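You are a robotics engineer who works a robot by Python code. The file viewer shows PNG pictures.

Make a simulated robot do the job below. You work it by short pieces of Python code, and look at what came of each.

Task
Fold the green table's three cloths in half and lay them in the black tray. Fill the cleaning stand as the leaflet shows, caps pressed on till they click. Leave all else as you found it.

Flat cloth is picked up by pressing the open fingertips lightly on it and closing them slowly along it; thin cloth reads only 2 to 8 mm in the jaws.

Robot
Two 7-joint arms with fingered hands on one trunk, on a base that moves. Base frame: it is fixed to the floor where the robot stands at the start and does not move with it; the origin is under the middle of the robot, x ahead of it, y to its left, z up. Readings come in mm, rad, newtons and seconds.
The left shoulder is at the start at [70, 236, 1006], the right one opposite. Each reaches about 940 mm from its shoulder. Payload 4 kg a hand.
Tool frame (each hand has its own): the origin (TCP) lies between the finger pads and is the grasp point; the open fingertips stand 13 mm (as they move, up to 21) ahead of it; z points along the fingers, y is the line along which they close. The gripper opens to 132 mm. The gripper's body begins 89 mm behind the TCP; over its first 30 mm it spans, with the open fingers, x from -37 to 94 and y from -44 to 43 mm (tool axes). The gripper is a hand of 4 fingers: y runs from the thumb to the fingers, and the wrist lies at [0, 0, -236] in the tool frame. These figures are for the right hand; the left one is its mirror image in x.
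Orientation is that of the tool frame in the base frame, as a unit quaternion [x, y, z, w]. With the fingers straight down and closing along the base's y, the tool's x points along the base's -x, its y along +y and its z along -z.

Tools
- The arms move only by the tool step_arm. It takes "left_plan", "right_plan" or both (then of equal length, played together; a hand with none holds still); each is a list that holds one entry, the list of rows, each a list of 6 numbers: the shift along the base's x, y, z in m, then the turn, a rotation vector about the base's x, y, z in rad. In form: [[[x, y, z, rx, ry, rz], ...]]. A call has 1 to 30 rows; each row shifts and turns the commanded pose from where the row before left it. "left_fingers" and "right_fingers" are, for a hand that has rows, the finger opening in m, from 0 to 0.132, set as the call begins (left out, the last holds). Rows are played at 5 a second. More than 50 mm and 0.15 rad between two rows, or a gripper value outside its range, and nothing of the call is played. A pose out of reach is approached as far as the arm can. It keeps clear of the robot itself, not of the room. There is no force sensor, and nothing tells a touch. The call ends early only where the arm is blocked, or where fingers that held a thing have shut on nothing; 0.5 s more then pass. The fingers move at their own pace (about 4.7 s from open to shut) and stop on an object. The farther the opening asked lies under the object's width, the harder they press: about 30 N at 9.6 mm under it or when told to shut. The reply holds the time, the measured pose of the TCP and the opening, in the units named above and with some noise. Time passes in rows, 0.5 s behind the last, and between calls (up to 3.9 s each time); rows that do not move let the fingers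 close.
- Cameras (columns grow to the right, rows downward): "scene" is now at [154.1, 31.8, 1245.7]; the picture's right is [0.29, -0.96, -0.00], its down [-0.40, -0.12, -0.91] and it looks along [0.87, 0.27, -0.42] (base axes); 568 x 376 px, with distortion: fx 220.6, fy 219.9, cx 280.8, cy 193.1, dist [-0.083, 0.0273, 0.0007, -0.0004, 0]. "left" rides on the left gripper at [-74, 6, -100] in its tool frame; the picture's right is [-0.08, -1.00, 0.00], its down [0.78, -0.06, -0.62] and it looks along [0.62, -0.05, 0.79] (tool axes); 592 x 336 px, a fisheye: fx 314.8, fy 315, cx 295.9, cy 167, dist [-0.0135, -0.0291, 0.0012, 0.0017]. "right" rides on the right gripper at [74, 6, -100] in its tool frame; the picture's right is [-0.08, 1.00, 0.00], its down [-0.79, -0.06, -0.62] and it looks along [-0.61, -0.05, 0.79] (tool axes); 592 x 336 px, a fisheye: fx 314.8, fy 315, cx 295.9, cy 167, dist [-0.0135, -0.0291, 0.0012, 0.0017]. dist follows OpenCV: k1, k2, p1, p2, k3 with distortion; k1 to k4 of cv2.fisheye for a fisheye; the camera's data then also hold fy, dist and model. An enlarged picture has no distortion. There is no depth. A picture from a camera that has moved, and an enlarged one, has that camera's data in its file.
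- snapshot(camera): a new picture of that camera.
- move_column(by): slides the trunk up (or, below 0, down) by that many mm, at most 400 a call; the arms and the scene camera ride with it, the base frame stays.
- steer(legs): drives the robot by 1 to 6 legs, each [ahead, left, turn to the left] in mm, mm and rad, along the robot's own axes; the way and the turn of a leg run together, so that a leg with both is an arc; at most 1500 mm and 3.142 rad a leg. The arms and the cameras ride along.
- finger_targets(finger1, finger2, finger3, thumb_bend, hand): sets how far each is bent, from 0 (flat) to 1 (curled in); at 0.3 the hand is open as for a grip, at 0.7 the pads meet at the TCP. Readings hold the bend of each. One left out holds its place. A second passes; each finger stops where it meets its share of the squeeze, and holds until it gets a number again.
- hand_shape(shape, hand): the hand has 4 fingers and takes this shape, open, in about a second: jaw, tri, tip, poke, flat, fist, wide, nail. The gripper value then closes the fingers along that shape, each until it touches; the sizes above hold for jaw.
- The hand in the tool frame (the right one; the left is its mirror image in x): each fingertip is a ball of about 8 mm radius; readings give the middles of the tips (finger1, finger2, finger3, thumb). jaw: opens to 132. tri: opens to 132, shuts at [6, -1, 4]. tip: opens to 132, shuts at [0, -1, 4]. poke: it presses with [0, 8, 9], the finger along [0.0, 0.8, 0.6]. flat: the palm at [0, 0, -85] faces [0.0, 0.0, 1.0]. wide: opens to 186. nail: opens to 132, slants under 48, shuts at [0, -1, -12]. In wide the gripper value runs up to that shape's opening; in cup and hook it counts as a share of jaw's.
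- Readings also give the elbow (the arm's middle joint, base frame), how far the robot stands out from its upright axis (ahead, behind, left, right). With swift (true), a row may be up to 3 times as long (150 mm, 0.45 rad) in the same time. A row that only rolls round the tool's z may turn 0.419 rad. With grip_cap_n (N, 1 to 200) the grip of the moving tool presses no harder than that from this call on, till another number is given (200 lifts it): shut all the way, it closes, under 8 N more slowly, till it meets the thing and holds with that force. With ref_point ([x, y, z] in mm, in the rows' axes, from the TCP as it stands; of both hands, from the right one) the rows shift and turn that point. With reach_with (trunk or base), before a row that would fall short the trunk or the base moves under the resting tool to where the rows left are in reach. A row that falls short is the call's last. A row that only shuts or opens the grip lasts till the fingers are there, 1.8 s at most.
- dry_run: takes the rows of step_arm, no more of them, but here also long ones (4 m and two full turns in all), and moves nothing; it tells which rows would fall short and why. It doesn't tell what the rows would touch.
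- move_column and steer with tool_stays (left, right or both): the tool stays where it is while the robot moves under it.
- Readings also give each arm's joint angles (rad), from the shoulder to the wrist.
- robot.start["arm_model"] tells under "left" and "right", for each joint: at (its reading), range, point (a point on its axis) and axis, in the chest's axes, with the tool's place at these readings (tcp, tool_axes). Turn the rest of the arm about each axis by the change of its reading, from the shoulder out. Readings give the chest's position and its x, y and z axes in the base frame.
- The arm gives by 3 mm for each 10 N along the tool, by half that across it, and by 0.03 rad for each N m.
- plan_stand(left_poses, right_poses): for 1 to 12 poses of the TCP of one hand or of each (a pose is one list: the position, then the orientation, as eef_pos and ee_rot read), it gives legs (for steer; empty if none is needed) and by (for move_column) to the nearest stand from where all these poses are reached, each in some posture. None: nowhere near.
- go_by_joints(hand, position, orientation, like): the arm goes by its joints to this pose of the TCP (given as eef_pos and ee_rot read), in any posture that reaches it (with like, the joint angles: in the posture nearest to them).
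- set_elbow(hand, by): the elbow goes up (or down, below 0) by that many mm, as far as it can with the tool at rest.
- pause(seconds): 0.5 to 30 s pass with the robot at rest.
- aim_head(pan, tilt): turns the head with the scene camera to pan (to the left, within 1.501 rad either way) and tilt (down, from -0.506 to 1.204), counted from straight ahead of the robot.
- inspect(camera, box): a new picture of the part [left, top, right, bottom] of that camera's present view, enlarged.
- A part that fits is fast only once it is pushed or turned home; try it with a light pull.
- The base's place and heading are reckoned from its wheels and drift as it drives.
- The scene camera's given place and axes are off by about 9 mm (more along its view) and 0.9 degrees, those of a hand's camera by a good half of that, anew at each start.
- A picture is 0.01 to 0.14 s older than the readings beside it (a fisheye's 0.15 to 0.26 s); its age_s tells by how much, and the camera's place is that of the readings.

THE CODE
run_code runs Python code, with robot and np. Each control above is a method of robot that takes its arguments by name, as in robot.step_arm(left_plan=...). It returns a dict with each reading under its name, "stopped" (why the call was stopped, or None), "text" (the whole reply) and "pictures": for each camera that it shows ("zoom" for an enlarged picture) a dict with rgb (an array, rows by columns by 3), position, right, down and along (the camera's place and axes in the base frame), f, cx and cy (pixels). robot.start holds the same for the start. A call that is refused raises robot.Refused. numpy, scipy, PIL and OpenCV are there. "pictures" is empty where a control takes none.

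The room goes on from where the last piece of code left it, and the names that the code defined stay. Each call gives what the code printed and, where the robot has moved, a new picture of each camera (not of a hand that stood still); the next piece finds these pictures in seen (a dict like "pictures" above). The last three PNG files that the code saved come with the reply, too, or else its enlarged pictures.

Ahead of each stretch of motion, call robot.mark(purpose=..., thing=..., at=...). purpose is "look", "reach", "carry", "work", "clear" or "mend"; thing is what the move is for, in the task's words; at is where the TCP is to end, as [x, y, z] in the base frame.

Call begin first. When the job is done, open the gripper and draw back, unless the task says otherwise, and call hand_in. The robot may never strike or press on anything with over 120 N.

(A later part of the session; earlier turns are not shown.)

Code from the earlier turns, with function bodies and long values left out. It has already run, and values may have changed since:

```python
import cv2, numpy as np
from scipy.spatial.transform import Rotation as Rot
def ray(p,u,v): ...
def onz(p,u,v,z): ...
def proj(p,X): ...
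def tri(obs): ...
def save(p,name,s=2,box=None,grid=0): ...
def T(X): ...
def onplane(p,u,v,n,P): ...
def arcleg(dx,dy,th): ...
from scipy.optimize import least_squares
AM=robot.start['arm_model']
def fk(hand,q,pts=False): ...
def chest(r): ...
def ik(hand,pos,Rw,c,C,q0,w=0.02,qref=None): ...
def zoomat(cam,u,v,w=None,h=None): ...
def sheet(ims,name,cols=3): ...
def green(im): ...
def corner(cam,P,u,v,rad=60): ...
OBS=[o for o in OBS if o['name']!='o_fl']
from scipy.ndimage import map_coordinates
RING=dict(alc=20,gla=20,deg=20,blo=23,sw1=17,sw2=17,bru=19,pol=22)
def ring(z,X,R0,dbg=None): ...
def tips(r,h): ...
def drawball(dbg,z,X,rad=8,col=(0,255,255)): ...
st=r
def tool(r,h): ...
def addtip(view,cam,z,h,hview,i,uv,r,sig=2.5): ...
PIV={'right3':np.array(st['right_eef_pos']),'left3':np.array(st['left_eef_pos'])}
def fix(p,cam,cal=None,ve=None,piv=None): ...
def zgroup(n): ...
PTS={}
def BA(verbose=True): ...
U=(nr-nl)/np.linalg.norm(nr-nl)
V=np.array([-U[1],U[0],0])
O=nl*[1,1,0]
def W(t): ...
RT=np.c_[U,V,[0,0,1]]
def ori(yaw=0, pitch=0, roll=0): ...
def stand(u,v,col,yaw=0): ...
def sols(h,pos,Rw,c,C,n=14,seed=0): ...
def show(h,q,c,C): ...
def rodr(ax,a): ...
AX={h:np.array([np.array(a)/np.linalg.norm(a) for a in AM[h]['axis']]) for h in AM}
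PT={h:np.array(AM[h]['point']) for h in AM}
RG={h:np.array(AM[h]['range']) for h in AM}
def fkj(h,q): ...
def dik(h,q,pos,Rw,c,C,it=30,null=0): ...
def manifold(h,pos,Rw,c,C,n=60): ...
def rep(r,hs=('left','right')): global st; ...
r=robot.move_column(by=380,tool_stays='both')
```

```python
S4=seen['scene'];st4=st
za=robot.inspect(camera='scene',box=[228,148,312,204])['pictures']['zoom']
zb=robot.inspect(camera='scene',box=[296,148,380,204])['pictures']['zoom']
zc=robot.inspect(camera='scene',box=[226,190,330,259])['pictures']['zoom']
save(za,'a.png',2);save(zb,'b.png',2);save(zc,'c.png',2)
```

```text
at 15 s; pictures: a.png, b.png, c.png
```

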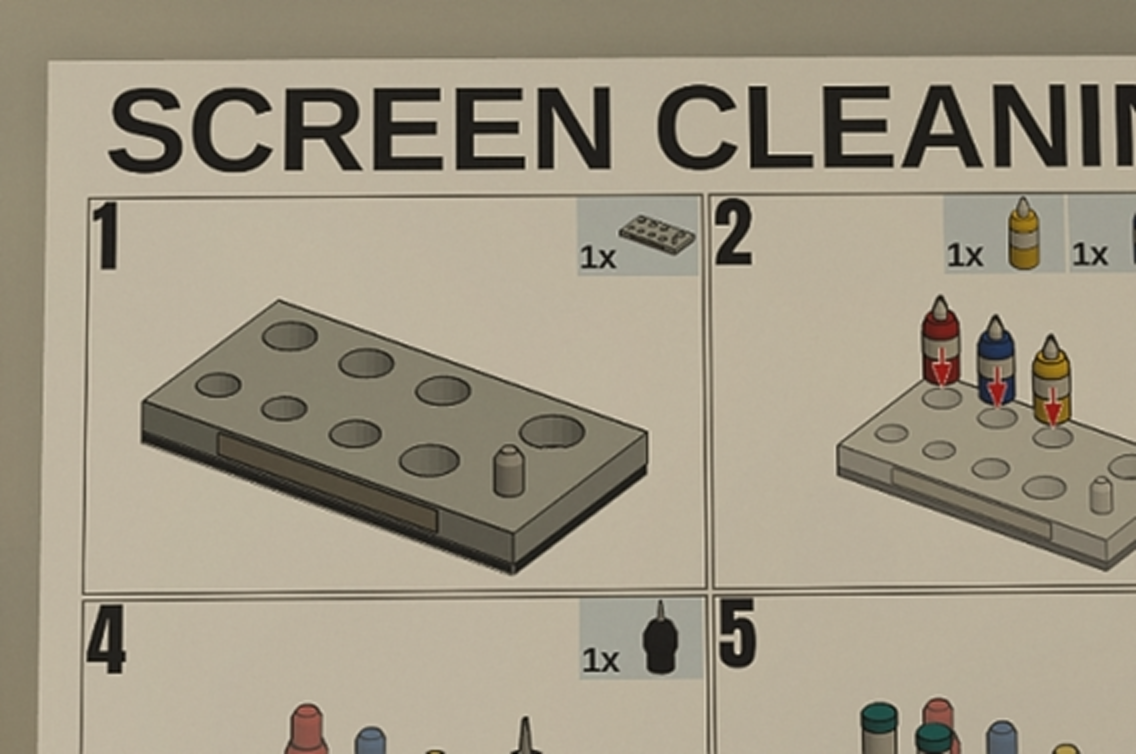

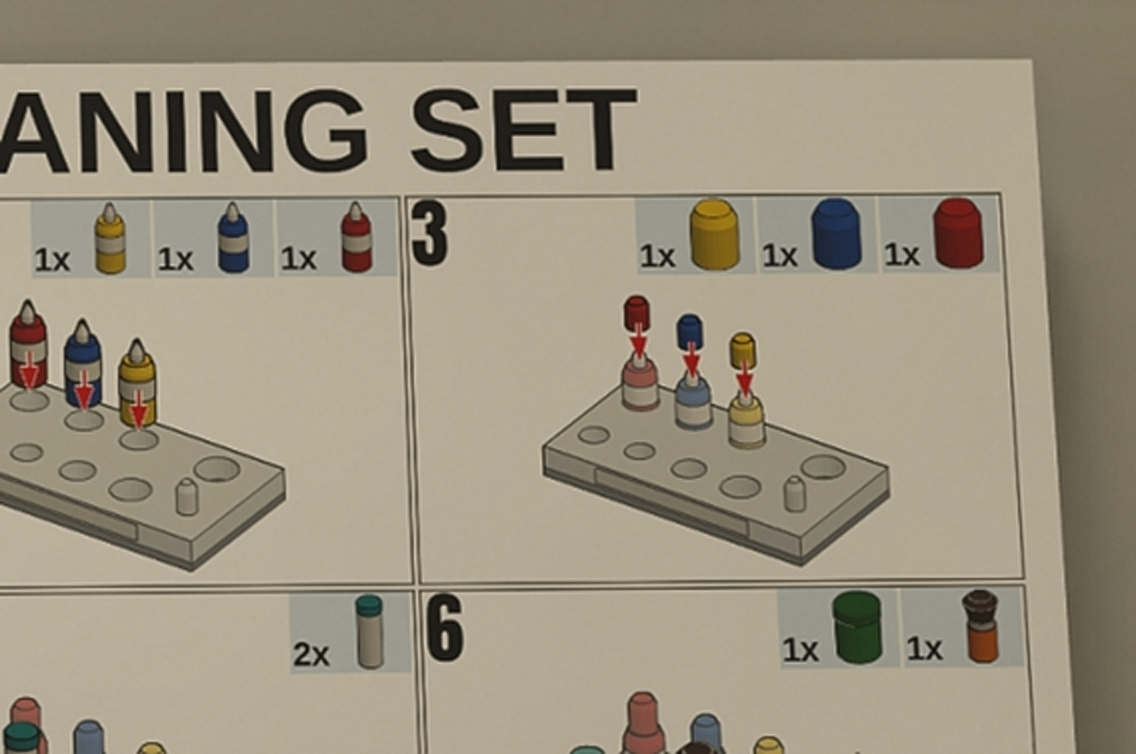

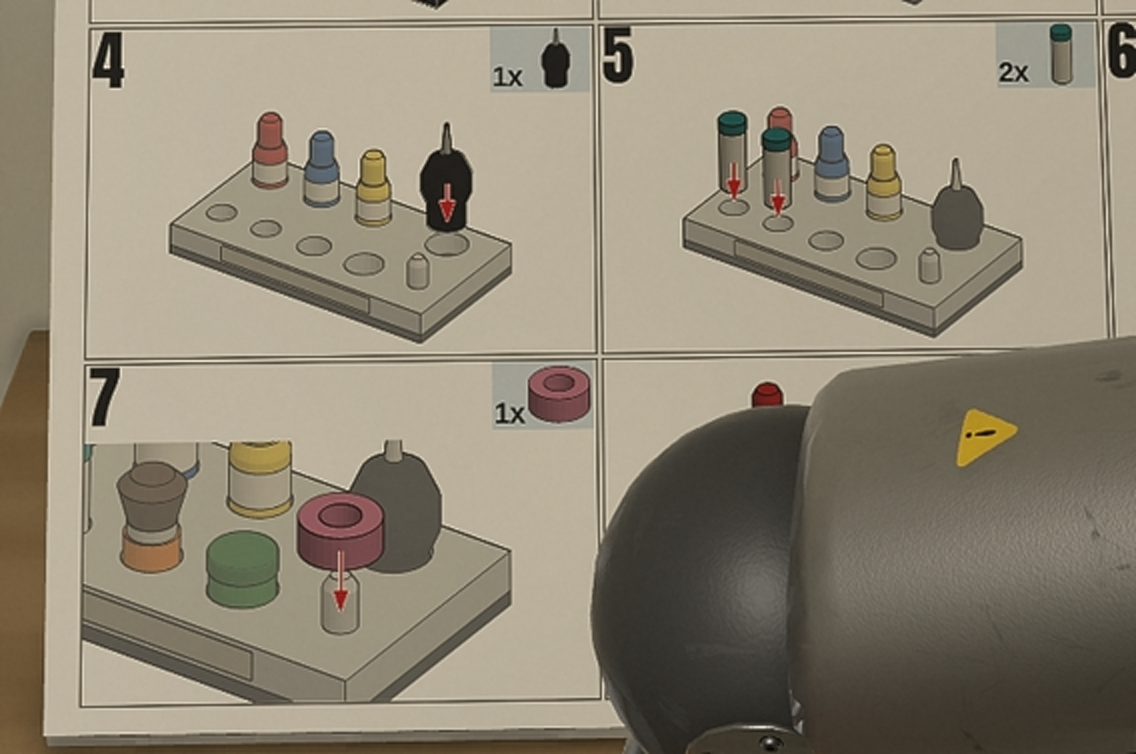

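```python
def addcorners(cam,P,view,names,stn=1):
    dbgs=[];Pf=fix(P,cam)
    for k in names:
        try:
            u,v=proj(Pf,PTS[k])[0];z,q,dbg=corner(cam,P,u,v);OBS.append(dict(view=view,cam=cam,pic=z,name=k,uv=q,st=stn));dbgs.append(dbg)
        except Exception as e: print(cam,k,repr(e))
    return dbgs
d_=addcorners('scene',S4,'scene4',['o_fr','w_fl','w_fr','p_fl','p_fr'])
sheet(d_,'a.png',5)
BA()
from scipy.spatial.transform import Slerp
from scipy.interpolate import PchipInterpolator
def path(p0,R0,wps,n=None,vmax=42,wmax=0.135):
    # smooth path through waypoints [(pos,R),..] with ease in and out; returns positions and rotations
    P=np.array([p0]+[w[0] for w in wps],float);Rs=[R0]
    for w in wps: Rs.append(Rs[-1] if w[1] is None else w[1])
    Rs=Rot.from_matrix(Rs);ang=(Rs[1:]*Rs[:-1].inv()).magnitude()
    seg=np.maximum(np.maximum(np.linalg.norm(np.diff(P,axis=0),axis=1)/vmax,ang/wmax),0.3);s=np.r_[0,np.cumsum(seg)]
    fp=PchipInterpolator(s,P);fr=Slerp(s,Rs);m=n or max(2,int(np.ceil(s[-1]+1)))
    while True:
        wv=np.ones(m)
        if m>=3: wv[0]=.55;wv[-1]=.45
        if m>=8: wv[-2]=.8;wv[-1]=.35
        t=np.clip(np.r_[0,np.cumsum(wv)]/wv.sum()*s[-1],0,s[-1]);PP=fp(t);RR=fr(t)
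        if n or (np.linalg.norm(np.diff(PP,axis=0),axis=1).max()<=min(49,vmax*1.2) and (RR[1:]*RR[:-1].inv()).magnitude().max()<0.148): return PP,RR
        m+=1
def torows(PP,RR): return np.c_[np.diff(PP,axis=0)/1000,(RR[1:]*RR[:-1].inv()).as_rotvec()].tolist()
def simq(h,PP,RR,r=None,q=None,cC=None):
    r=r or st;c,C=cC or chest(r);q=np.array(r[h+'_joint angles'] if q is None else q);out=[]
    for p,Rm in zip(PP,RR.as_matrix()):
        q,e=dik(h,q,p,Rm,c,C);out.append((q,e))
    return out
PP,RR=path(*tool(st,'left'),[(W([80,128,852]),ori(0,0,180))]);rowsL=torows(PP,RR);print(len(rowsL))
print(robot.dry_run(left_plan=[rowsL])['text'])
c,C=chest(st);q0=np.array(st['right_joint angles']);tg=W([405,25,880])
ms=[q for q in manifold('right',tg,ori(0,0,0),c,C,60) if q[5]<-1.2]
for q in ms: print(show('right',q,c,C))
q1=min(ms,key=lambda q:abs(q[4]))
for s in np.linspace(0,1,11):
    q=q0+(q1-q0)*s;p,Rt,P=fk('right',q,True);print(T(C@p+c).round(),(RT.T@C@Rt)[:,2].round(2),'j5',T(C@P[4]+c).round(),'el',T(C@P[3]+c).round())
```

```text
cost 10.99518911833723 {'zt': np.float64(803.898068116738), 'zs': np.float64(833.6020029391443)} sd [1.752 2.524]
scene [-8.617 -1.293  8.778] [0.062 0.206 0.21 ]
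left [1.072 0.785 1.289] [-0.003 -0.312 -0.065]
right [-3.953  5.097  4.657] [-0.298 -0.17  -0.069]
left3 [-1.399 -1.95  -1.067] [ 0.01   0.252 -0.001]
right3 [2.348 1.285 1.093] [ 0.074 -0.077 -0.007]
scene3 [-0.138  0.163 -0.042] [ 0.012  0.014 -0.008]
scene4 [ 0.025 -0.078  0.039] [-0.01  -0.012  0.002]
bad []
13
every row is in reach
left fingertips at the last pose, as now bent (base frame): [[515.0, 110.0, 849.0], [538.0, 106.0, 849.0], [560.0, 103.0, 849.0], [558.0, 255.0, 850.0]]
[ 0.22  0.03 -0.74  1.69  0.59 -1.88  0.13] marg 0.13 elbow [ 601. -257. 1052.] j5 [ 415.  -49. 1093.]
[ 0.1  -0.13 -0.39  1.71 -0.31 -1.86  0.68] marg 0.15 elbow [ 552. -293. 1048.] j5 [ 452.  -34. 1094.]
[ 0.13 -0.4   0.01  1.59 -1.23 -2.    1.22] marg 0.00 elbow [ 475. -281. 1073.] j5 [ 472.    0. 1084.]
[ 413.  131. 1047.] [ 0.    0.01 -1.  ] j5 [ 407.  103. 1357.] el [ 630.  -20. 1478.]
[ 307.  105. 1015.] [-0.2   0.06 -0.98] j5 [ 369.   76. 1322.] el [ 619.   -9. 1421.]
[ 209.   78. 1015.] [-0.41  0.11 -0.9 ] j5 [ 340.   50. 1299.] el [ 608.   -8. 1364.]
[ 132.   63. 1039.] [-0.59  0.19 -0.79] j5 [ 321.   29. 1285.] el [ 599.  -16. 1308.]
[  86.   67. 1075.] [-0.69  0.29 -0.66] j5 [ 313.   14. 1275.] el [ 590.  -34. 1254.]
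[  77.   91. 1104.] [-0.69  0.43 -0.58] j5 [ 314.    7. 1264.] el [ 582.  -60. 1204.]
[ 104.  124. 1109.] [-0.61  0.55 -0.57] j5 [ 326.    5. 1248.] el [ 574.  -94. 1158.]
[ 162.  150. 1081.] [-0.46  0.6  -0.66] j5 [ 347.    5. 1223.] el [ 568. -135. 1119.]
[ 240.  150. 1024.] [-0.27  0.53 -0.8 ] j5 [ 376.    2. 1189.] el [ 562. -183. 1087.]
[325. 109. 950.] [-0.11  0.33 -0.94] j5 [ 411.   -9. 1145.] el [ 557. -236. 1063.]
[405.  25. 880.] [ 0.  0. -1.] j5 [ 452.  -34. 1094.] el [ 552. -293. 1048.]
at 15 s; pictures: scene, a.png
```

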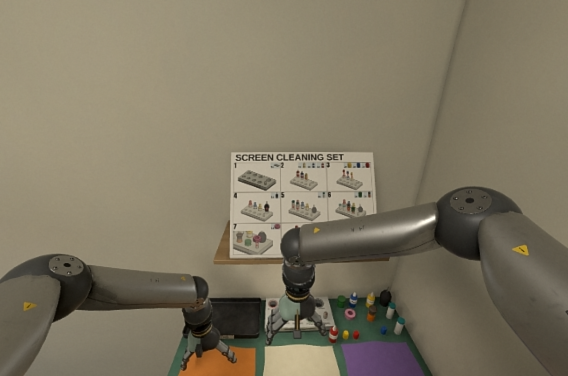

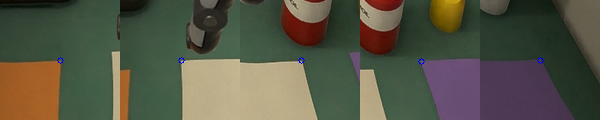

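```python
def swing(h,qa,qb,c,C):
    X=np.array([T(C@fkj(h,qa+(qb-qa)*s)[0]+c) for s in np.linspace(0,1,13)]);d=(X[-1]-X[0]);d/=np.linalg.norm(d)
    t=np.clip((X-X[0])@d,0,np.linalg.norm(X[-1]-X[0]));return np.linalg.norm(X-X[0]-np.outer(t,d),axis=1).max(),X
res=[]
for t in [(405,100,940),(405,60,900),(440,100,900),(405,140,900)]:
  for o in [(0,25,0),(0,40,0),(0,40,45),(20,40,20),(0,55,30)]:
    for q in manifold('right',W(t),ori(*o),c,C,25):
        lo,hi=RG['right'].T
        if np.minimum(q-lo,hi-q).min()<0.1 or q[2]>0.3: continue
        s1,X=swing('right',q0,q,c,C);s2,X2=swing('right',q,q1,c,C)
        res.append((max(s1,s2),s1,s2,t,o,q))
res.sort(key=lambda a:a[0])
for a_ in res[:12]: print(np.round(a_[1:3]),a_[3],a_[4],show('right',a_[5],c,C))
print()
for a_ in sorted([a for a in res if a[5][2]>-1.2],key=lambda a:a[1])[:8]: print(np.round(a_[1:3]),a_[3],a_[4],show('right',a_[5],c,C))
```

```text
[79. 91.] (405, 60, 900) (0, 40, 0) [ 0.8   0.45 -1.53  1.9  -0.76 -1.39  2.27] marg 0.61 elbow [ 737. -123. 1160.] j5 [ 464.  -63. 1124.]
[96. 79.] (405, 140, 900) (0, 40, 0) [ 0.85  0.42 -1.47  1.71 -0.64 -1.23  2.07] marg 0.78 elbow [ 727. -107. 1172.] j5 [ 470.   -2. 1124.]
[96. 79.] (405, 140, 900) (0, 40, 45) [ 0.85  0.42 -1.46  1.71 -0.63 -1.23  1.28] marg 0.78 elbow [ 727. -107. 1172.] j5 [ 470.   -2. 1124.]
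[97. 47.] (405, 100, 940) (0, 40, 45) [ 0.71  0.4  -1.22  1.87 -1.04 -1.4   1.48] marg 0.43 elbow [ 722. -134. 1142.] j5 [ 464.  -23. 1163.]
[100.  94.] (440, 100, 900) (0, 40, 45) [ 0.83  0.55 -1.51  1.88 -0.58 -1.27  1.29] marg 0.64 elbow [ 768. -127. 1176.] j5 [ 506.  -39. 1122.]
[ 58. 104.] (405, 60, 900) (0, 40, 45) [ 0.86  0.42 -1.56  1.88 -0.95 -1.37  1.7 ] marg 0.52 elbow [ 726. -108. 1170.] j5 [ 452.  -55. 1132.]
[109.  87.] (440, 100, 900) (0, 40, 0) [ 0.8   0.56 -1.49  1.88 -0.52 -1.28  1.99] marg 0.63 elbow [ 770. -135. 1170.] j5 [ 508.  -43. 1118.]
[109.  87.] (405, 60, 900) (20, 40, 20) [ 0.76  0.65 -1.56  1.99 -0.22 -1.1   1.14] marg 0.52 elbow [ 796. -156. 1170.] j5 [ 532.  -85. 1105.]
[112.  40.] (405, 100, 940) (0, 40, 0) [ 0.67  0.42 -1.2   1.89 -0.93 -1.41  2.14] marg 0.54 elbow [ 726. -144. 1136.] j5 [ 470.  -28. 1157.]
[ 21. 122.] (405, 100, 940) (0, 40, 45) [ 1.02  0.35 -1.55  1.83 -1.31 -1.23  2.06] marg 0.15 elbow [ 702.  -69. 1211.] j5 [ 427.  -15. 1187.]
[124.  72.] (405, 60, 900) (0, 40, 0) [ 0.72  0.5  -1.53  1.93 -0.28 -1.41  1.79] marg 0.58 elbow [ 752. -147. 1147.] j5 [ 480.  -87. 1101.]
[124.  72.] (405, 60, 900) (0, 40, 45) [ 0.72  0.5  -1.53  1.93 -0.28 -1.41  1.01] marg 0.58 elbow [ 752. -147. 1147.] j5 [ 480.  -87. 1101.]

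[112.  40.] (405, 100, 940) (0, 40, 0) [ 0.67  0.42 -1.2   1.89 -0.93 -1.41  2.14] marg 0.54 elbow [ 726. -144. 1136.] j5 [ 470.  -28. 1157.]
[138.  38.] (405, 100, 940) (20, 40, 20) [ 0.61  0.59 -1.17  1.97 -0.56 -1.11  1.16] marg 0.54 elbow [ 781. -175. 1143.] j5 [ 532.  -43. 1145.]
[204.  10.] (405, 140, 900) (0, 25, 0) [ 0.45  0.16 -0.68  1.57 -1.01 -1.41  1.67] marg 0.46 elbow [ 647. -183. 1086.] j5 [ 482.   41. 1129.]
[220.   7.] (405, 60, 900) (0, 25, 0) [ 0.24  0.16 -0.64  1.82 -1.07 -1.55  1.71] marg 0.40 elbow [ 649. -249. 1057.] j5 [ 483.  -31. 1120.]
[222.   9.] (440, 100, 900) (0, 25, 0) [ 0.29  0.19 -0.55  1.75 -1.09 -1.47  1.65] marg 0.37 elbow [ 662. -232. 1064.] j5 [ 518.    2. 1124.]
[235.  23.] (405, 140, 900) (0, 40, 0) [ 0.47  0.37 -1.18  1.74  0.25 -1.29  0.95] marg 0.72 elbow [ 712. -196. 1094.] j5 [ 466.  -60. 1070.]
[252.  17.] (405, 60, 900) (20, 40, 20) [ 0.16  0.49 -0.96  1.99  0.09 -1.12  0.3 ] marg 0.52 elbow [ 751. -289. 1075.] j5 [ 519. -129. 1071.]
[261.  29.] (440, 100, 900) (0, 40, 0) [ 0.32  0.43 -1.16  1.87  0.63 -1.26  0.57] marg 0.64 elbow [ 731. -243. 1080.] j5 [ 480. -115. 1059.]
at 15 s; pictures: none, as the robot has not moved
```

```python
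def quat(Rm): return Rot.from_matrix(Rm).as_quat().tolist()
robot.mark(purpose='reach',thing='orange cloth',at=W([80,128,852]).tolist())
r=robot.step_arm(left_plan=[rowsL],left_fingers=0.046);rep(r,('left',))
qa=[0.71,0.4,-1.22,1.87,-1.04,-1.4,1.48]
robot.mark(purpose='reach',thing='orange cloth',at=W([232,128,880]).tolist())
r=robot.go_by_joints(hand='right',position=W([405,100,940]).tolist(),orientation=quat(ori(0,40,45)),like=qa);rep(r,('right',))
r=robot.go_by_joints(hand='right',position=W([410,25,880]).tolist(),orientation=quat(ori(0,0,0)),like=q1.tolist());rep(r,('right',))
```

```text
t 18.3 stopped None base [ 373.6 -427. ] -0.9 chest z 1386.6
  left [ 80.  127.7 854.1] z [ 0.    -0.004 -1.   ] y [-0.    -1.     0.004] w 46.2 bend [0.56, 0.56, 0.56, 0.56] q [ 1.34  0.72 -1.9   1.37 -1.06 -0.08 -0.89] elbow [ -62.  -74. 1311.]
t 22.1 stopped None base [ 373.6 -427. ] -0.9 chest z 1386.7
  right [404.3  99.8 939.9] z [-0.002  0.642 -0.767] y [-0.711  0.538  0.453] w 131.9 bend [0.3, 0.3, 0.3, 0.3] q [ 0.71  0.4  -1.22  1.88 -1.08 -1.4   1.51] elbow [ 721. -136. 1143.]
t 24.2 stopped None base [ 373.6 -427. ] -0.9 chest z 1386.5
  right [409.5  24.8 879.7] z [ 0.  0. -1.] y [0. 1. 0.] w 131.9 bend [0.3, 0.3, 0.3, 0.3] q [ 0.08 -0.13 -0.37  1.72 -0.33 -1.86  0.68] elbow [ 552. -300. 1048.]
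at 24 s; pictures: scene, right, left
```

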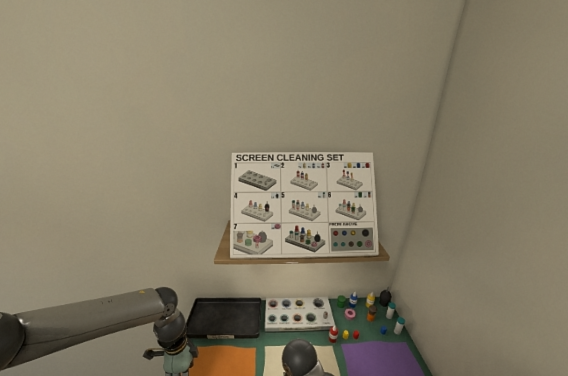

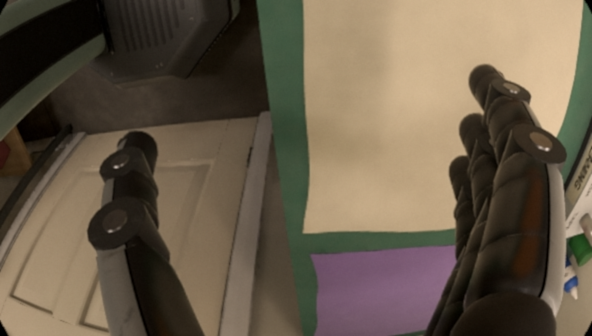

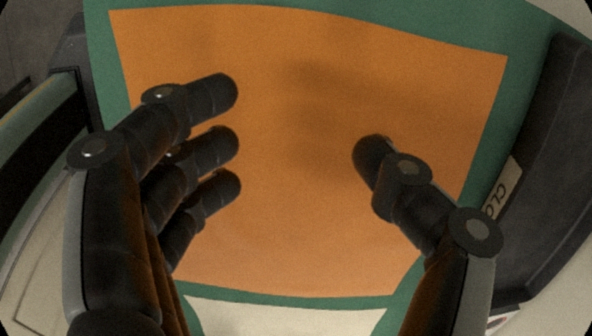

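```python
S5=seen['scene'];R5=seen['right'];L5=seen['left'];st5=st
zl=robot.inspect(camera='scene',box=[280,188,380,256])['pictures']['zoom'];save(zl,'a.png',2)
PIV['right5']=np.array(st['right_eef_pos']);PIV['left5']=np.array(st['left_eef_pos'])
PTS['o_fl']=W([36,241,803.8])
d_=addcorners('left',L5,'left5',['o_nl','o_fl','o_fr','w_fl'])+addcorners('right',R5,'right5',['w_nr','p_nl'])
Z5s=robot.inspect(camera='scene',box=[255,285,350,348])['pictures']['zoom']
def addrings(z,cam,view,names,dbg=None):
    zf=fix(z,cam)
    for k in names:
        X,R0,e=ring(zf,PTS[k],RINGR[k],dbg);print(view,k,T(X).round(1),round(R0,1),round(e,2))
        OBS.append(dict(view=view,cam=cam,pic=z,name=k,uv=proj(zf,X)[0],st=1,sig=1))
RINGR=dict(alc=20,gla=20,deg=20,blo=23,sw1=17,sw2=17,bru=19,pol=21.6)
addrings(Z5s,'scene','scene4',list(RING))
Z5i=robot.inspect(camera='scene',box=[322,281,417,344])['pictures']['zoom'];save(Z5i,'b.png',2,grid=50)
Z5t=robot.inspect(camera='scene',box=[178,285,273,348])['pictures']['zoom']
sheet(d_,'c.png',6)
print(st['left_fingertips'])
BA()
```

```text
numpy/_core/fromnumeric.py:3860: RuntimeWarning: Mean of empty slice.
  return _methods._mean(a, axis=axis, dtype=dtype,
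numpy/_core/_methods.py:144: RuntimeWarning: invalid value encountered in divide
  ret = ret.dtype.type(ret / rcount)
left o_nl ValueError('min() iterable argument is empty')
scene4 alc [345.3 405.7 833.6] 20.1 0.1
scene4 gla [401.3 405.8 833.6] 20.1 0.1
scene4 deg [457.4 405.8 833.6] 20.3 0.11
scene4 blo [538.3 403.6 833.6] 23.1 0.1
scene4 sw1 [342.4 335.6 833.6] 17.2 0.09
scene4 sw2 [390.4 335.5 833.6] 17.2 0.1
scene4 bru [442.3 335.7 833.6] 19.3 0.1
scene4 pol [496.2 335.7 833.6] 21.7 0.1
[[-23.5, 30.6, 4.6], [0.0, 30.7, 4.9], [23.1, 30.7, 3.6], [-1.1, -32.8, 3.1]]
cost 13.313876808822567 {'zt': np.float64(803.616782877933), 'zs': np.float64(833.1200699126488)} sd [1.48  1.993]
scene [-9.286 -1.208  8.869] [0.089 0.258 0.259]
left [1.103 0.831 1.329] [ 0.008 -0.372  0.009]
right [-3.911  4.904  4.651] [-0.383 -0.166 -0.039]
left3 [-1.881 -0.849 -1.182] [-0.     0.231  0.035]
left5 [ 0.515 -2.81  -0.316] [-0.033  0.018 -0.13 ]
right3 [2.054 1.515 1.096] [ 0.057 -0.07  -0.062]
right5 [0.105 1.231 0.428] [ 0.018 -0.049  0.039]
scene3 [-0.157  0.183 -0.066] [ 0.015  0.017 -0.004]
scene4 [ 0.038 -0.096  0.061] [-0.013 -0.014 -0.003]
bad []
at 24 s; pictures: a.png, b.png, c.png
```

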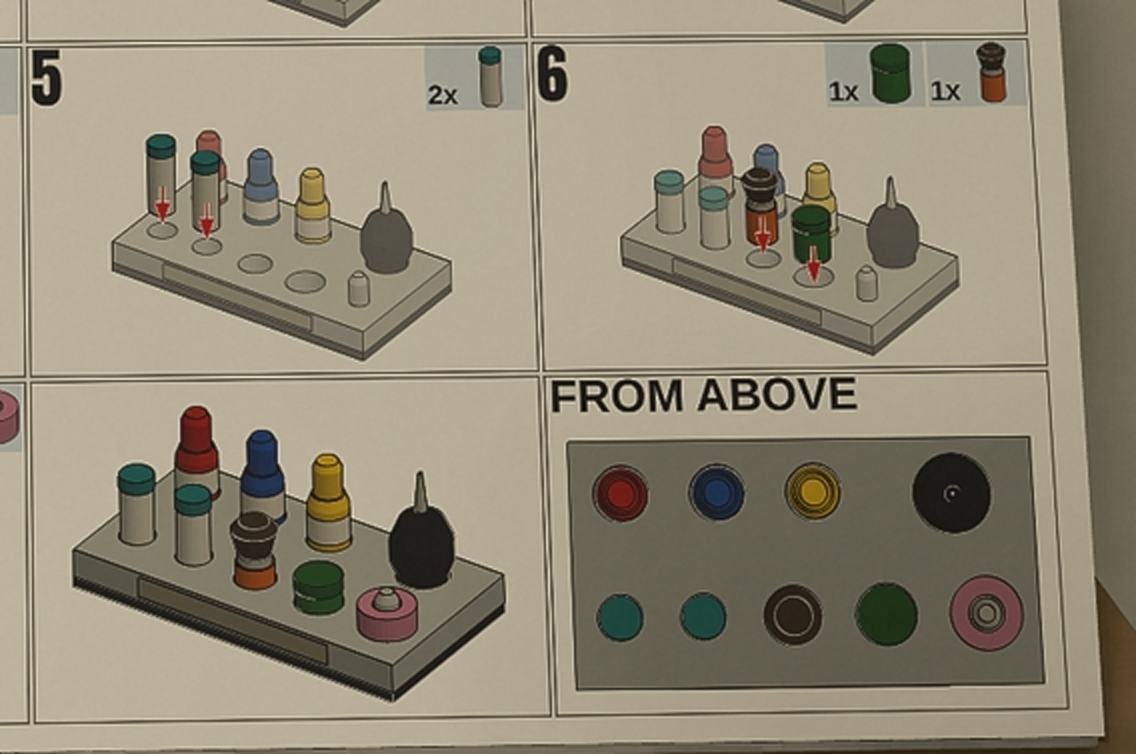

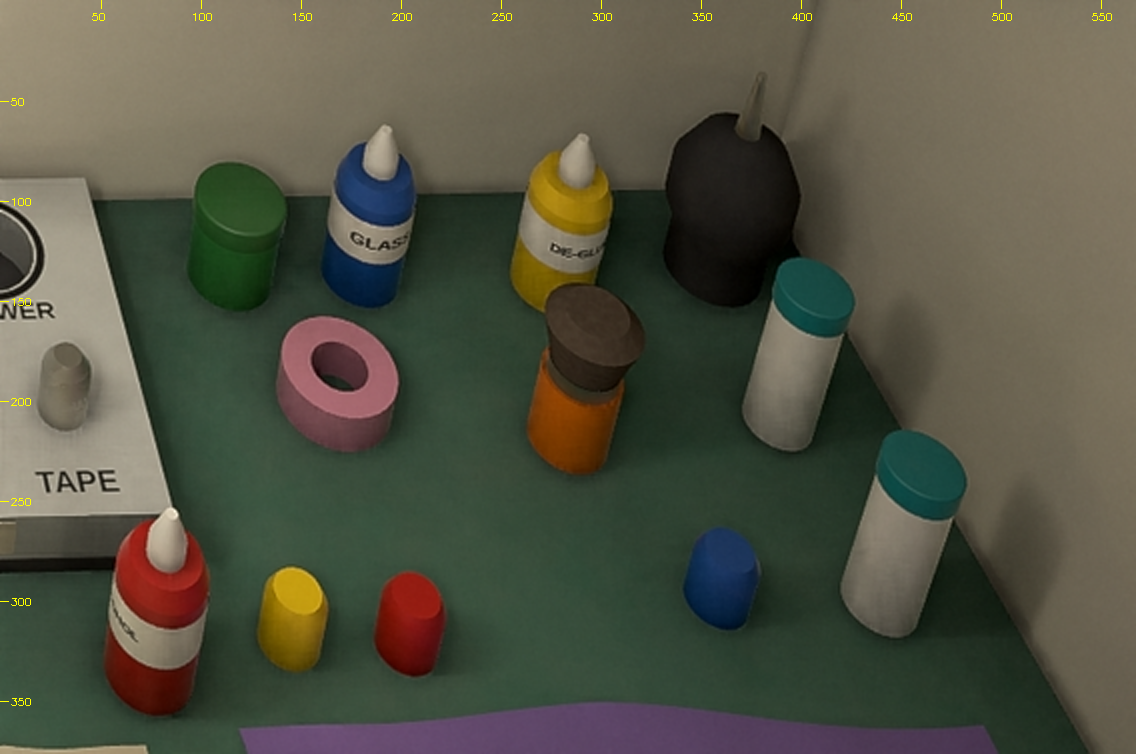

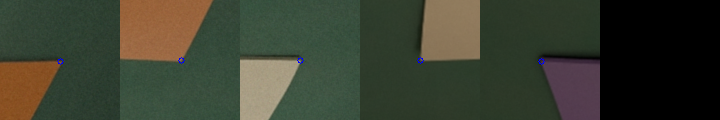

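```python
def legto(u,v,yaw=0):
    x,y,h=st['robot x, y, heading'];d=W([u,v,0])[:2]-[x,y];dth=np.arctan2(V[1],V[0])+np.radians(yaw)-h
    a=d@[np.cos(h),np.sin(h)];l=d@[-np.sin(h),np.cos(h)]
    return arcleg(a,l,dth if abs(dth)>1e-5 else 1e-5)
FR={1:np.array([O[0],O[1],np.arctan2(U[1],U[0])])}
LM={n:T(p) for n,p in PTS.items()};print({k:v.round(1) for k,v in LM.items()})
leg=legto(206,-324);print(leg)
robot.mark(purpose='reach',thing='orange cloth',at=W([234,128,880]).tolist())
r=robot.steer(legs=[leg],tool_stays='left');rep(r)
r=robot.aim_head(pan=0,tilt=0.95);rep(r)
```

```text
{'alc': array([345.3, 406.6, 833.1]), 'blo': array([538.5, 404. , 833.1]), 'bru': array([442.4, 336.1, 833.1]), 'deg': array([457.5, 406.4, 833.1]), 'gla': array([401.4, 406.5, 833.1]), 'o_fr': array([283.1, 237.6, 803.5]), 'o_nl': array([ 28.7,  19.8, 803.6]), 'o_nr': array([276.3,  15.3, 803.5]), 'p_fl': array([595.8, 241.5, 803.5]), 'p_fr': array([842.9, 236.1, 803.7]), 'p_nl': array([588.7,  19.9, 803.5]), 'p_nr': array([835.1,  14.8, 803.5]), 'pol': array([496.4, 336. , 833.1]), 'sw1': array([342.3, 336.2, 833.1]), 'sw2': array([390.4, 336.1, 833.1]), 'w_fl': array([315.6, 242.1, 803.7]), 'w_fr': array([563.4, 237.1, 803.7]), 'w_nl': array([308.9,  19.6, 803.6]), 'w_nr': array([556.5,  15.4, 803.9]), 'o_fl': array([ 36.8, 242.5, 803.6])}
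[101.68966288408173, 168.39899671482604, 0.01620490337645686]
t 29.6 stopped None base [ 206.4 -318.8] 0.3 chest z 1386.4
  left [ 81.9 126.8 855.1] z [ 0.    -0.004 -1.   ] y [-0.    -1.     0.004] w 46.2 bend [0.56, 0.56, 0.56, 0.56] q [ 1.26  0.49 -1.86  1.7  -1.17 -0.32 -0.39] elbow [-167.   52. 1282.]
  right [236.4 128.7 880.6] z [-0.     0.002 -1.   ] y [-0.017  1.     0.002] w 131.9 bend [0.3, 0.3, 0.3, 0.3] q [ 0.09 -0.1  -0.42  1.73 -0.2  -1.86  0.6 ] elbow [ 394. -190. 1047.]
t 31.0 stopped None base [ 206.6 -318.9] 0.3 chest z 1386.4
  left [ 81.6 126.9 854.9] z [ 0.    -0.004 -1.   ] y [-0.    -1.     0.004] w 46.2 bend [0.56, 0.56, 0.56, 0.56] q [ 1.26  0.49 -1.86  1.7  -1.17 -0.32 -0.39] elbow [-167.   52. 1282.]
  right [236.3 128.8 880.5] z [-0.     0.002 -1.   ] y [-0.017  1.     0.002] w 131.9 bend [0.3, 0.3, 0.3, 0.3] q [ 0.09 -0.1  -0.42  1.73 -0.2  -1.86  0.6 ] elbow [ 394. -190. 1047.]
at 31 s; pictures: scene, right
```

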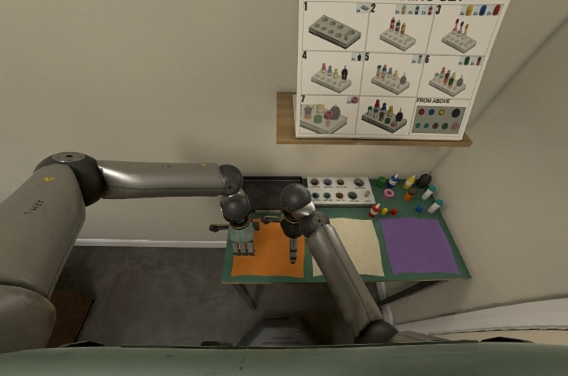

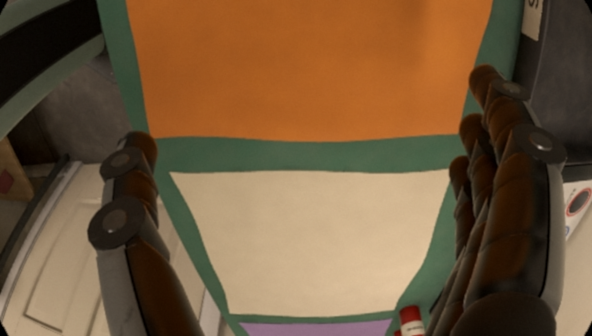

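```python
def setframe(f):
    global O,U,V,RT
    O=np.array([f[0],f[1],0.]);U=np.array([np.cos(f[2]),np.sin(f[2]),0]);V=np.array([-U[1],U[0],0]);RT=np.c_[U,V,[0,0,1]]
def getframe(): return np.array([O[0],O[1],np.arctan2(U[1],U[0])])
def look(cam,t,w=None):
    P=fix(robot.snapshot(camera=cam)['pictures'][cam],cam);u,v=proj(P,W(t))[0];return fix(zoomat(cam,u,v,w),cam)
def measure(cam,names,P=None):
    P=P or robot.snapshot(camera=cam)['pictures'][cam];Pf=fix(P,cam);out={};dbgs=[]
    hs=[n for n in names if n in RING]
    if hs:
        zf=fix(zoomat(cam,*proj(Pf,W(np.mean([LM[n] for n in hs],0)))[0],w=110 if cam=='scene' else 300),cam)
        im=cv2.GaussianBlur(zf['rgb'].astype(np.float32),(0,0),0.8).min(2);th=np.linspace(0,6.283,24,endpoint=False);cir=np.c_[np.cos(th),np.sin(th),0*th]
        best=(-1e9,)
        for du in np.arange(-16,17,1.):
            for dv in np.arange(-16,17,1.):
                sc=0
                for dr,sg in ((1.2,1),(-1.2,-1)):
                    Q=np.concatenate([W(LM[n]+[du,dv,0])+cir*(RINGR[n]+dr) for n in hs]);uv=proj(zf,Q);sc+=sg*map_coordinates(im,[uv[:,1],uv[:,0]],order=1).mean()
                if sc>best[0]: best=(sc,du,dv)
        for n in hs:
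            X,R0,e=ring(zf,W(LM[n]+[best[1],best[2],0]),RINGR[n])
            if e<0.3 and abs(R0-RINGR[n])<0.8: out[n]=(X,zf,proj(zf,X)[0])
    for n in names:
        if n in RING: continue
        try:
            z,q,dbg=corner(cam,P,*proj(Pf,W(LM[n]))[0]);zf=fix(z,cam);out[n]=(onz(zf,*q,LM[n][2]),zf,q);dbgs.append(dbg)
        except Exception as e: print(n,'failed')
    return out,dbgs
def localize(names):
    m,dbgs=measure('scene',names);f0=getframe()
    def f(x):
        setframe(x);return np.concatenate([(T(m[n][0])-LM[n])[:2] for n in m])
    s=least_squares(f,f0,loss='soft_l1',x_scale=[1,1,.001]);setframe(s.x)
    print('frame change',s.x[:2]-f0[:2],np.degrees(s.x[2]-f0[2]),{n:(T(m[n][0])-LM[n])[:2].round(1).tolist() for n in m});return dbgs
d_=localize(list(RING)+['o_nl','o_nr','w_nl','w_fr','p_fl','p_fr','p_nr','p_nl'])
rep(st)
for cam,nm in (('left',['o_nl','o_fl','o_fr','w_fl']),('right',['o_nr','w_nl','w_nr','w_fr'])):
    m,d2=measure(cam,nm);d_+=d2;print(cam,{n:(T(m[n][0])-LM[n]).round(1).tolist() for n in m})
sheet(d_,'a.png',8)
z=look('scene',[156,128,850]);save(z,'b.png',2)
```

```text
frame change [-1.284  0.448] -0.06800041794658215 {'alc': [0.4, -0.5], 'gla': [0.2, -0.4], 'deg': [-0.1, -0.4], 'blo': [-0.5, -0.5], 'sw1': [0.4, -0.3], 'sw2': [0.2, -0.3], 'bru': [-0.1, -0.3], 'pol': [-0.3, -0.5], 'o_nl': [1.2, 0.9], 'o_nr': [0.7, 0.8], 'w_nl': [0.5, 1.1], 'w_fr': [-0.4, 0.1], 'p_fl': [-0.5, -0.3], 'p_fr': [-1.6, -0.3], 'p_nr': [-1.3, 0.7], 'p_nl': [0.4, 0.9]}
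t 31.0 stopped None base [ 208.3 -319. ] 0.4 chest z 1386.4
  left [ 82.8 126.8 854.9] z [ 0.    -0.004 -1.   ] y [ 0.001 -1.     0.004] w 46.2 bend [0.56, 0.56, 0.56, 0.56] q [ 1.26  0.49 -1.86  1.7  -1.17 -0.32 -0.39] elbow [-165.   52. 1282.]
  right [237.5 128.8 880.5] z [-0.     0.002 -1.   ] y [-0.019  1.     0.002] w 131.9 bend [0.3, 0.3, 0.3, 0.3] q [ 0.09 -0.1  -0.42  1.73 -0.2  -1.86  0.6 ] elbow [ 396. -190. 1047.]
o_nl failed
left {'o_fl': [0.9, 3.2, 0.0], 'o_fr': [1.2, 3.9, 0.0], 'w_fl': [1.2, 3.9, 0.0]}
right {'o_nr': [-2.3, 1.1, 0.0], 'w_nl': [0.7, 1.2, 0.0], 'w_nr': [-2.2, 0.7, 0.0], 'w_fr': [0.8, -0.5, 0.0]}
at 31 s; pictures: a.png, b.png
```

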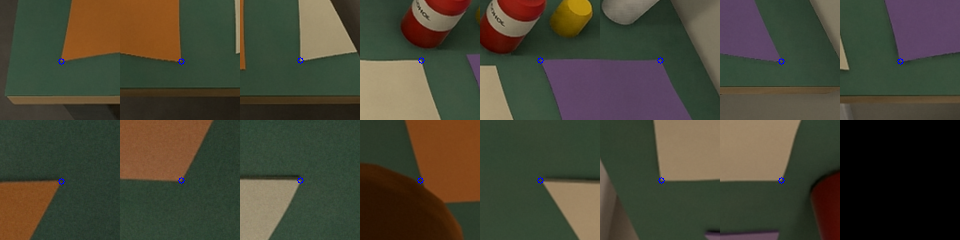

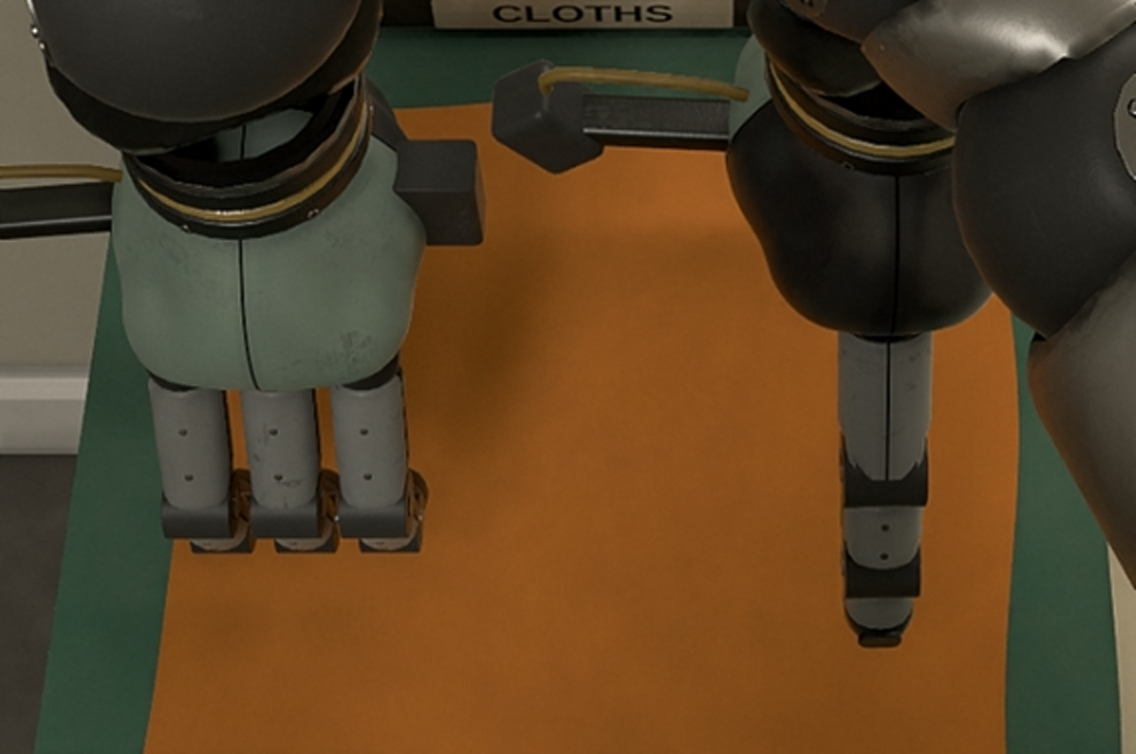

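```python
CMD={}
def sync(hs=('left','right')):
    for h in hs: CMD[h]=tool(st,h)
def move(L=None,R=None,lf=None,rf=None,n=None,vmax=42,wmax=0.135,pre=0,post=0,cap=None,dry=False,quiet=False):
    # L,R: waypoints [(table xyz, rotation or None)], played from the last commanded poses
    ws={h:[(W(t),Rm) for t,Rm in w] for h,w in (('left',L),('right',R)) if w is not None}
    if n is None: n=max(len(path(*CMD[h],w,vmax=vmax,wmax=wmax)[0])-1 for h,w in ws.items())
    kw={};end={}
    for h,w in ws.items():
        PP,RR=path(*CMD[h],w,n=n,vmax=vmax,wmax=wmax);kw[h+'_plan']=[[[0.]*6]*pre+torows(PP,RR)+[[0.]*6]*post];end[h]=(PP[-1],RR[-1].as_matrix())
    if dry: print(n,'rows',robot.dry_run(**kw)['text']);return
    if lf is not None: kw['left_fingers']=lf/1000
    if rf is not None: kw['right_fingers']=rf/1000
    if cap is not None: kw['grip_cap_n']=cap
    r=robot.step_arm(**kw);CMD.update(end);rep(r,tuple(ws))
    for h in ws:
        p,Rm=tool(r,h);print('   off cmd',h,(T(p)-T(CMD[h][0])).round(1),'rot',np.degrees(RT.T@Rot.from_matrix(Rm@CMD[h][1].T).as_rotvec()).round(2),'' if quiet else r[h+'_fingertips'])
    return r
sync()
robot.mark(purpose='reach',thing='orange cloth',at=W([238,127.5,816]).tolist())
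RL=ori(0,0,180);RRt=ori(0,0,0)
r=move(L=[((76,133,835),RL),((76,133,816),RL)],R=[((238,127.5,845),RRt),((238,127.5,816),RRt)],rf=46,n=15)
```

```text
t 34.9 stopped None base [ 208.3 -319. ] 0.4 chest z 1386.5
  left [ 76.6 132.9 816.4] z [ 0.    -0.004 -1.   ] y [ 0.001 -1.     0.004] w 46.0 bend [0.56, 0.56, 0.56, 0.56] q [ 1.21  0.47 -1.89  1.58 -1.09 -0.33 -0.49] elbow [-159.   48. 1263.]
  right [238.2 127.6 817. ] z [ 0.002  0.004 -1.   ] y [0.001 1.    0.004] w 45.8 bend [0.56, 0.56, 0.56, 0.56] q [ 0.09 -0.06 -0.45  1.58 -0.18 -1.68  0.64] elbow [ 409. -191. 1045.]
   off cmd left [ 0.6 -0.1  0.4] rot [-0.23 -0.02  0.04] [[-23.5, 30.6, 4.6], [0.0, 30.7, 4.9], [23.1, 30.7, 3.6], [0.4, -31.8, 2.9]]
   off cmd right [0.2 0.1 1. ] rot [ 0.24 -0.1  -0.07] [[23.0, 30.6, 5.1], [0.7, 30.7, 5.1], [-22.4, 30.3, 4.5], [-0.4, -32.0, 2.7]]
at 35 s; pictures: scene, right, left
```

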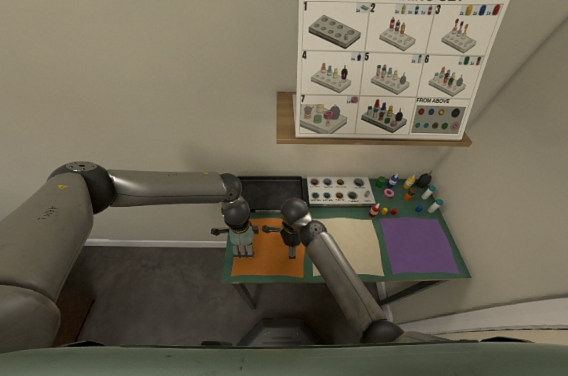

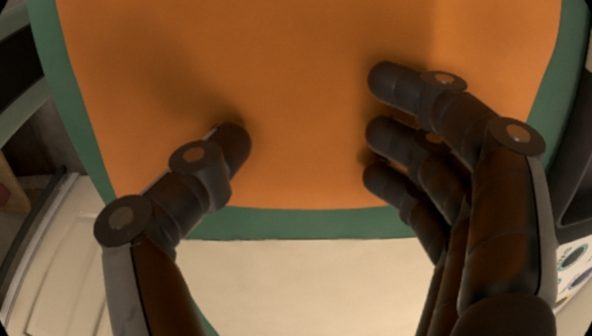

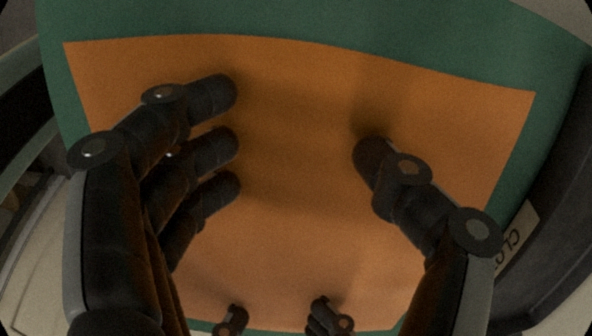

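```python
robot.mark(purpose='work',thing='orange cloth',at=W([238,127.5,813]).tolist())
r=move(L=[((76,133,813),RL)],R=[((238,127.5,813),RRt)],n=2)
def gam(z,g=0.65): return np.clip((z['rgb']/255.)**g*255,0,255).astype(np.uint8)
za=robot.inspect(camera='left',box=[150,40,450,240])['pictures']['zoom'];zb=robot.inspect(camera='right',box=[160,40,460,240])['pictures']['zoom']
sheet([gam(za),gam(zb)],'a.png',2)
```

```text
t 35.7 stopped None base [ 208.3 -319. ] 0.4 chest z 1386.8
  left [ 76.7 133.  816.1] z [-0.002 -0.004 -1.   ] y [ 0.001 -1.     0.004] w 46.6 bend [0.56, 0.56, 0.56, 0.56] q [ 1.2   0.47 -1.89  1.57 -1.09 -0.32 -0.49] elbow [-158.   48. 1262.]
  right [238.3 127.8 817. ] z [-0.001  0.008 -1.   ] y [0.001 1.    0.008] w 45.4 bend [0.56, 0.56, 0.56, 0.56] q [ 0.09 -0.06 -0.45  1.58 -0.18 -1.68  0.64] elbow [ 409. -192. 1045.]
   off cmd left [ 0.7 -0.   3.1] rot [-0.24  0.1   0.04] [[-23.5, 30.6, 4.6], [0.0, 30.7, 4.9], [23.1, 30.7, 3.6], [0.4, -31.8, 2.9]]
   off cmd right [0.3 0.3 4. ] rot [ 0.46  0.03 -0.07] [[22.5, 30.1, 5.1], [0.0, 29.9, 5.2], [-22.4, 30.3, 4.5], [-0.4, -32.0, 2.7]]
at 36 s; pictures: scene, a.png
```

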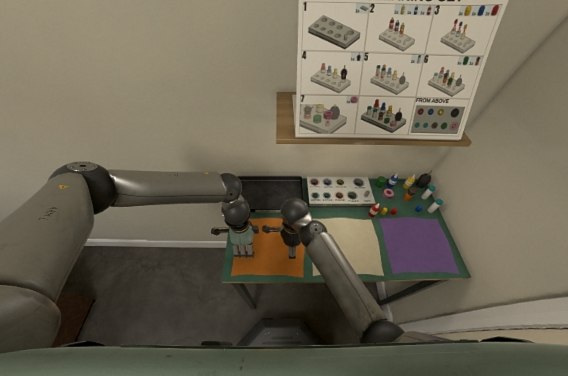

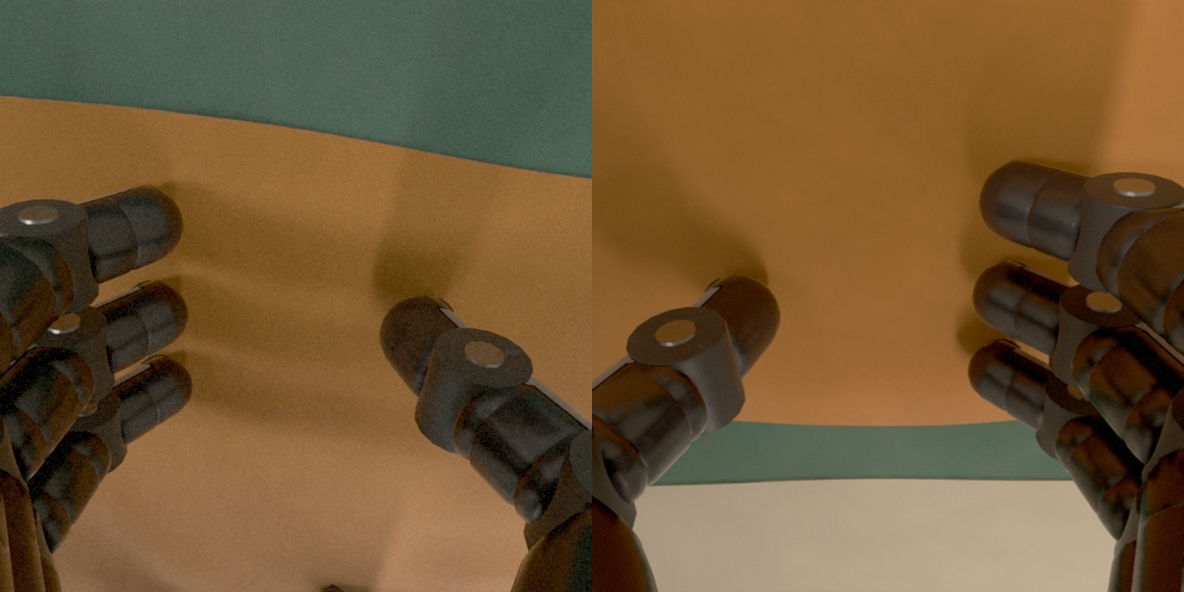

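```python
r=move(L=[((76,133,813.5),RL)],R=[((238,127.5,814),RRt)],n=2,post=8,lf=0,rf=0)
za=robot.inspect(camera='left',box=[100,20,500,300])['pictures']['zoom'];zb=robot.inspect(camera='right',box=[100,20,500,300])['pictures']['zoom']
sheet([gam(za),gam(zb)],'a.png',2)
save(look('scene',[156,128,820]),'b.png',2)
```

```text
t 39.1 stopped stopped in row 1 (left hand): the held thing left the tool; the commanded pose is now the measured one base [ 208.3 -318.9] 0.4 chest z 1386.4
  left [ 76.4 134.3 816.6] z [-0.002 -0.002 -1.   ] y [ 0.003 -1.     0.002] w 0.0 bend [0.7, 0.68, 0.73, 0.7] q [ 1.21  0.47 -1.89  1.58 -1.09 -0.33 -0.49] elbow [-159.   47. 1263.]
  right [237.6 125.9 817.5] z [ 0.003 -0.012 -1.   ] y [-0.005  1.    -0.012] w 10.5 bend [0.58, 0.59, 0.67, 0.7] q [ 0.09 -0.07 -0.44  1.57 -0.18 -1.7   0.63] elbow [ 406. -191. 1045.]
   ['stopped in row 1 (left hand): the held thing left the tool; the commanded pose is now the measured one']
   off cmd left [0.4 1.3 3.1] rot [-0.12  0.11  0.16] [[-23.3, 8.4, 5.4], [0.3, 11.4, 6.6], [23.8, -0.9, 5.2], [0.3, -9.3, 2.9]]
   off cmd right [-0.4 -1.6  3.5] rot [-0.68 -0.16  0.27] [[23.4, 27.9, 5.6], [0.9, 27.4, 4.8], [-22.9, 13.3, 5.1], [0.1, -3.0, 2.9]]
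at 41 s; pictures: scene, right, left, a.png, b.png
```

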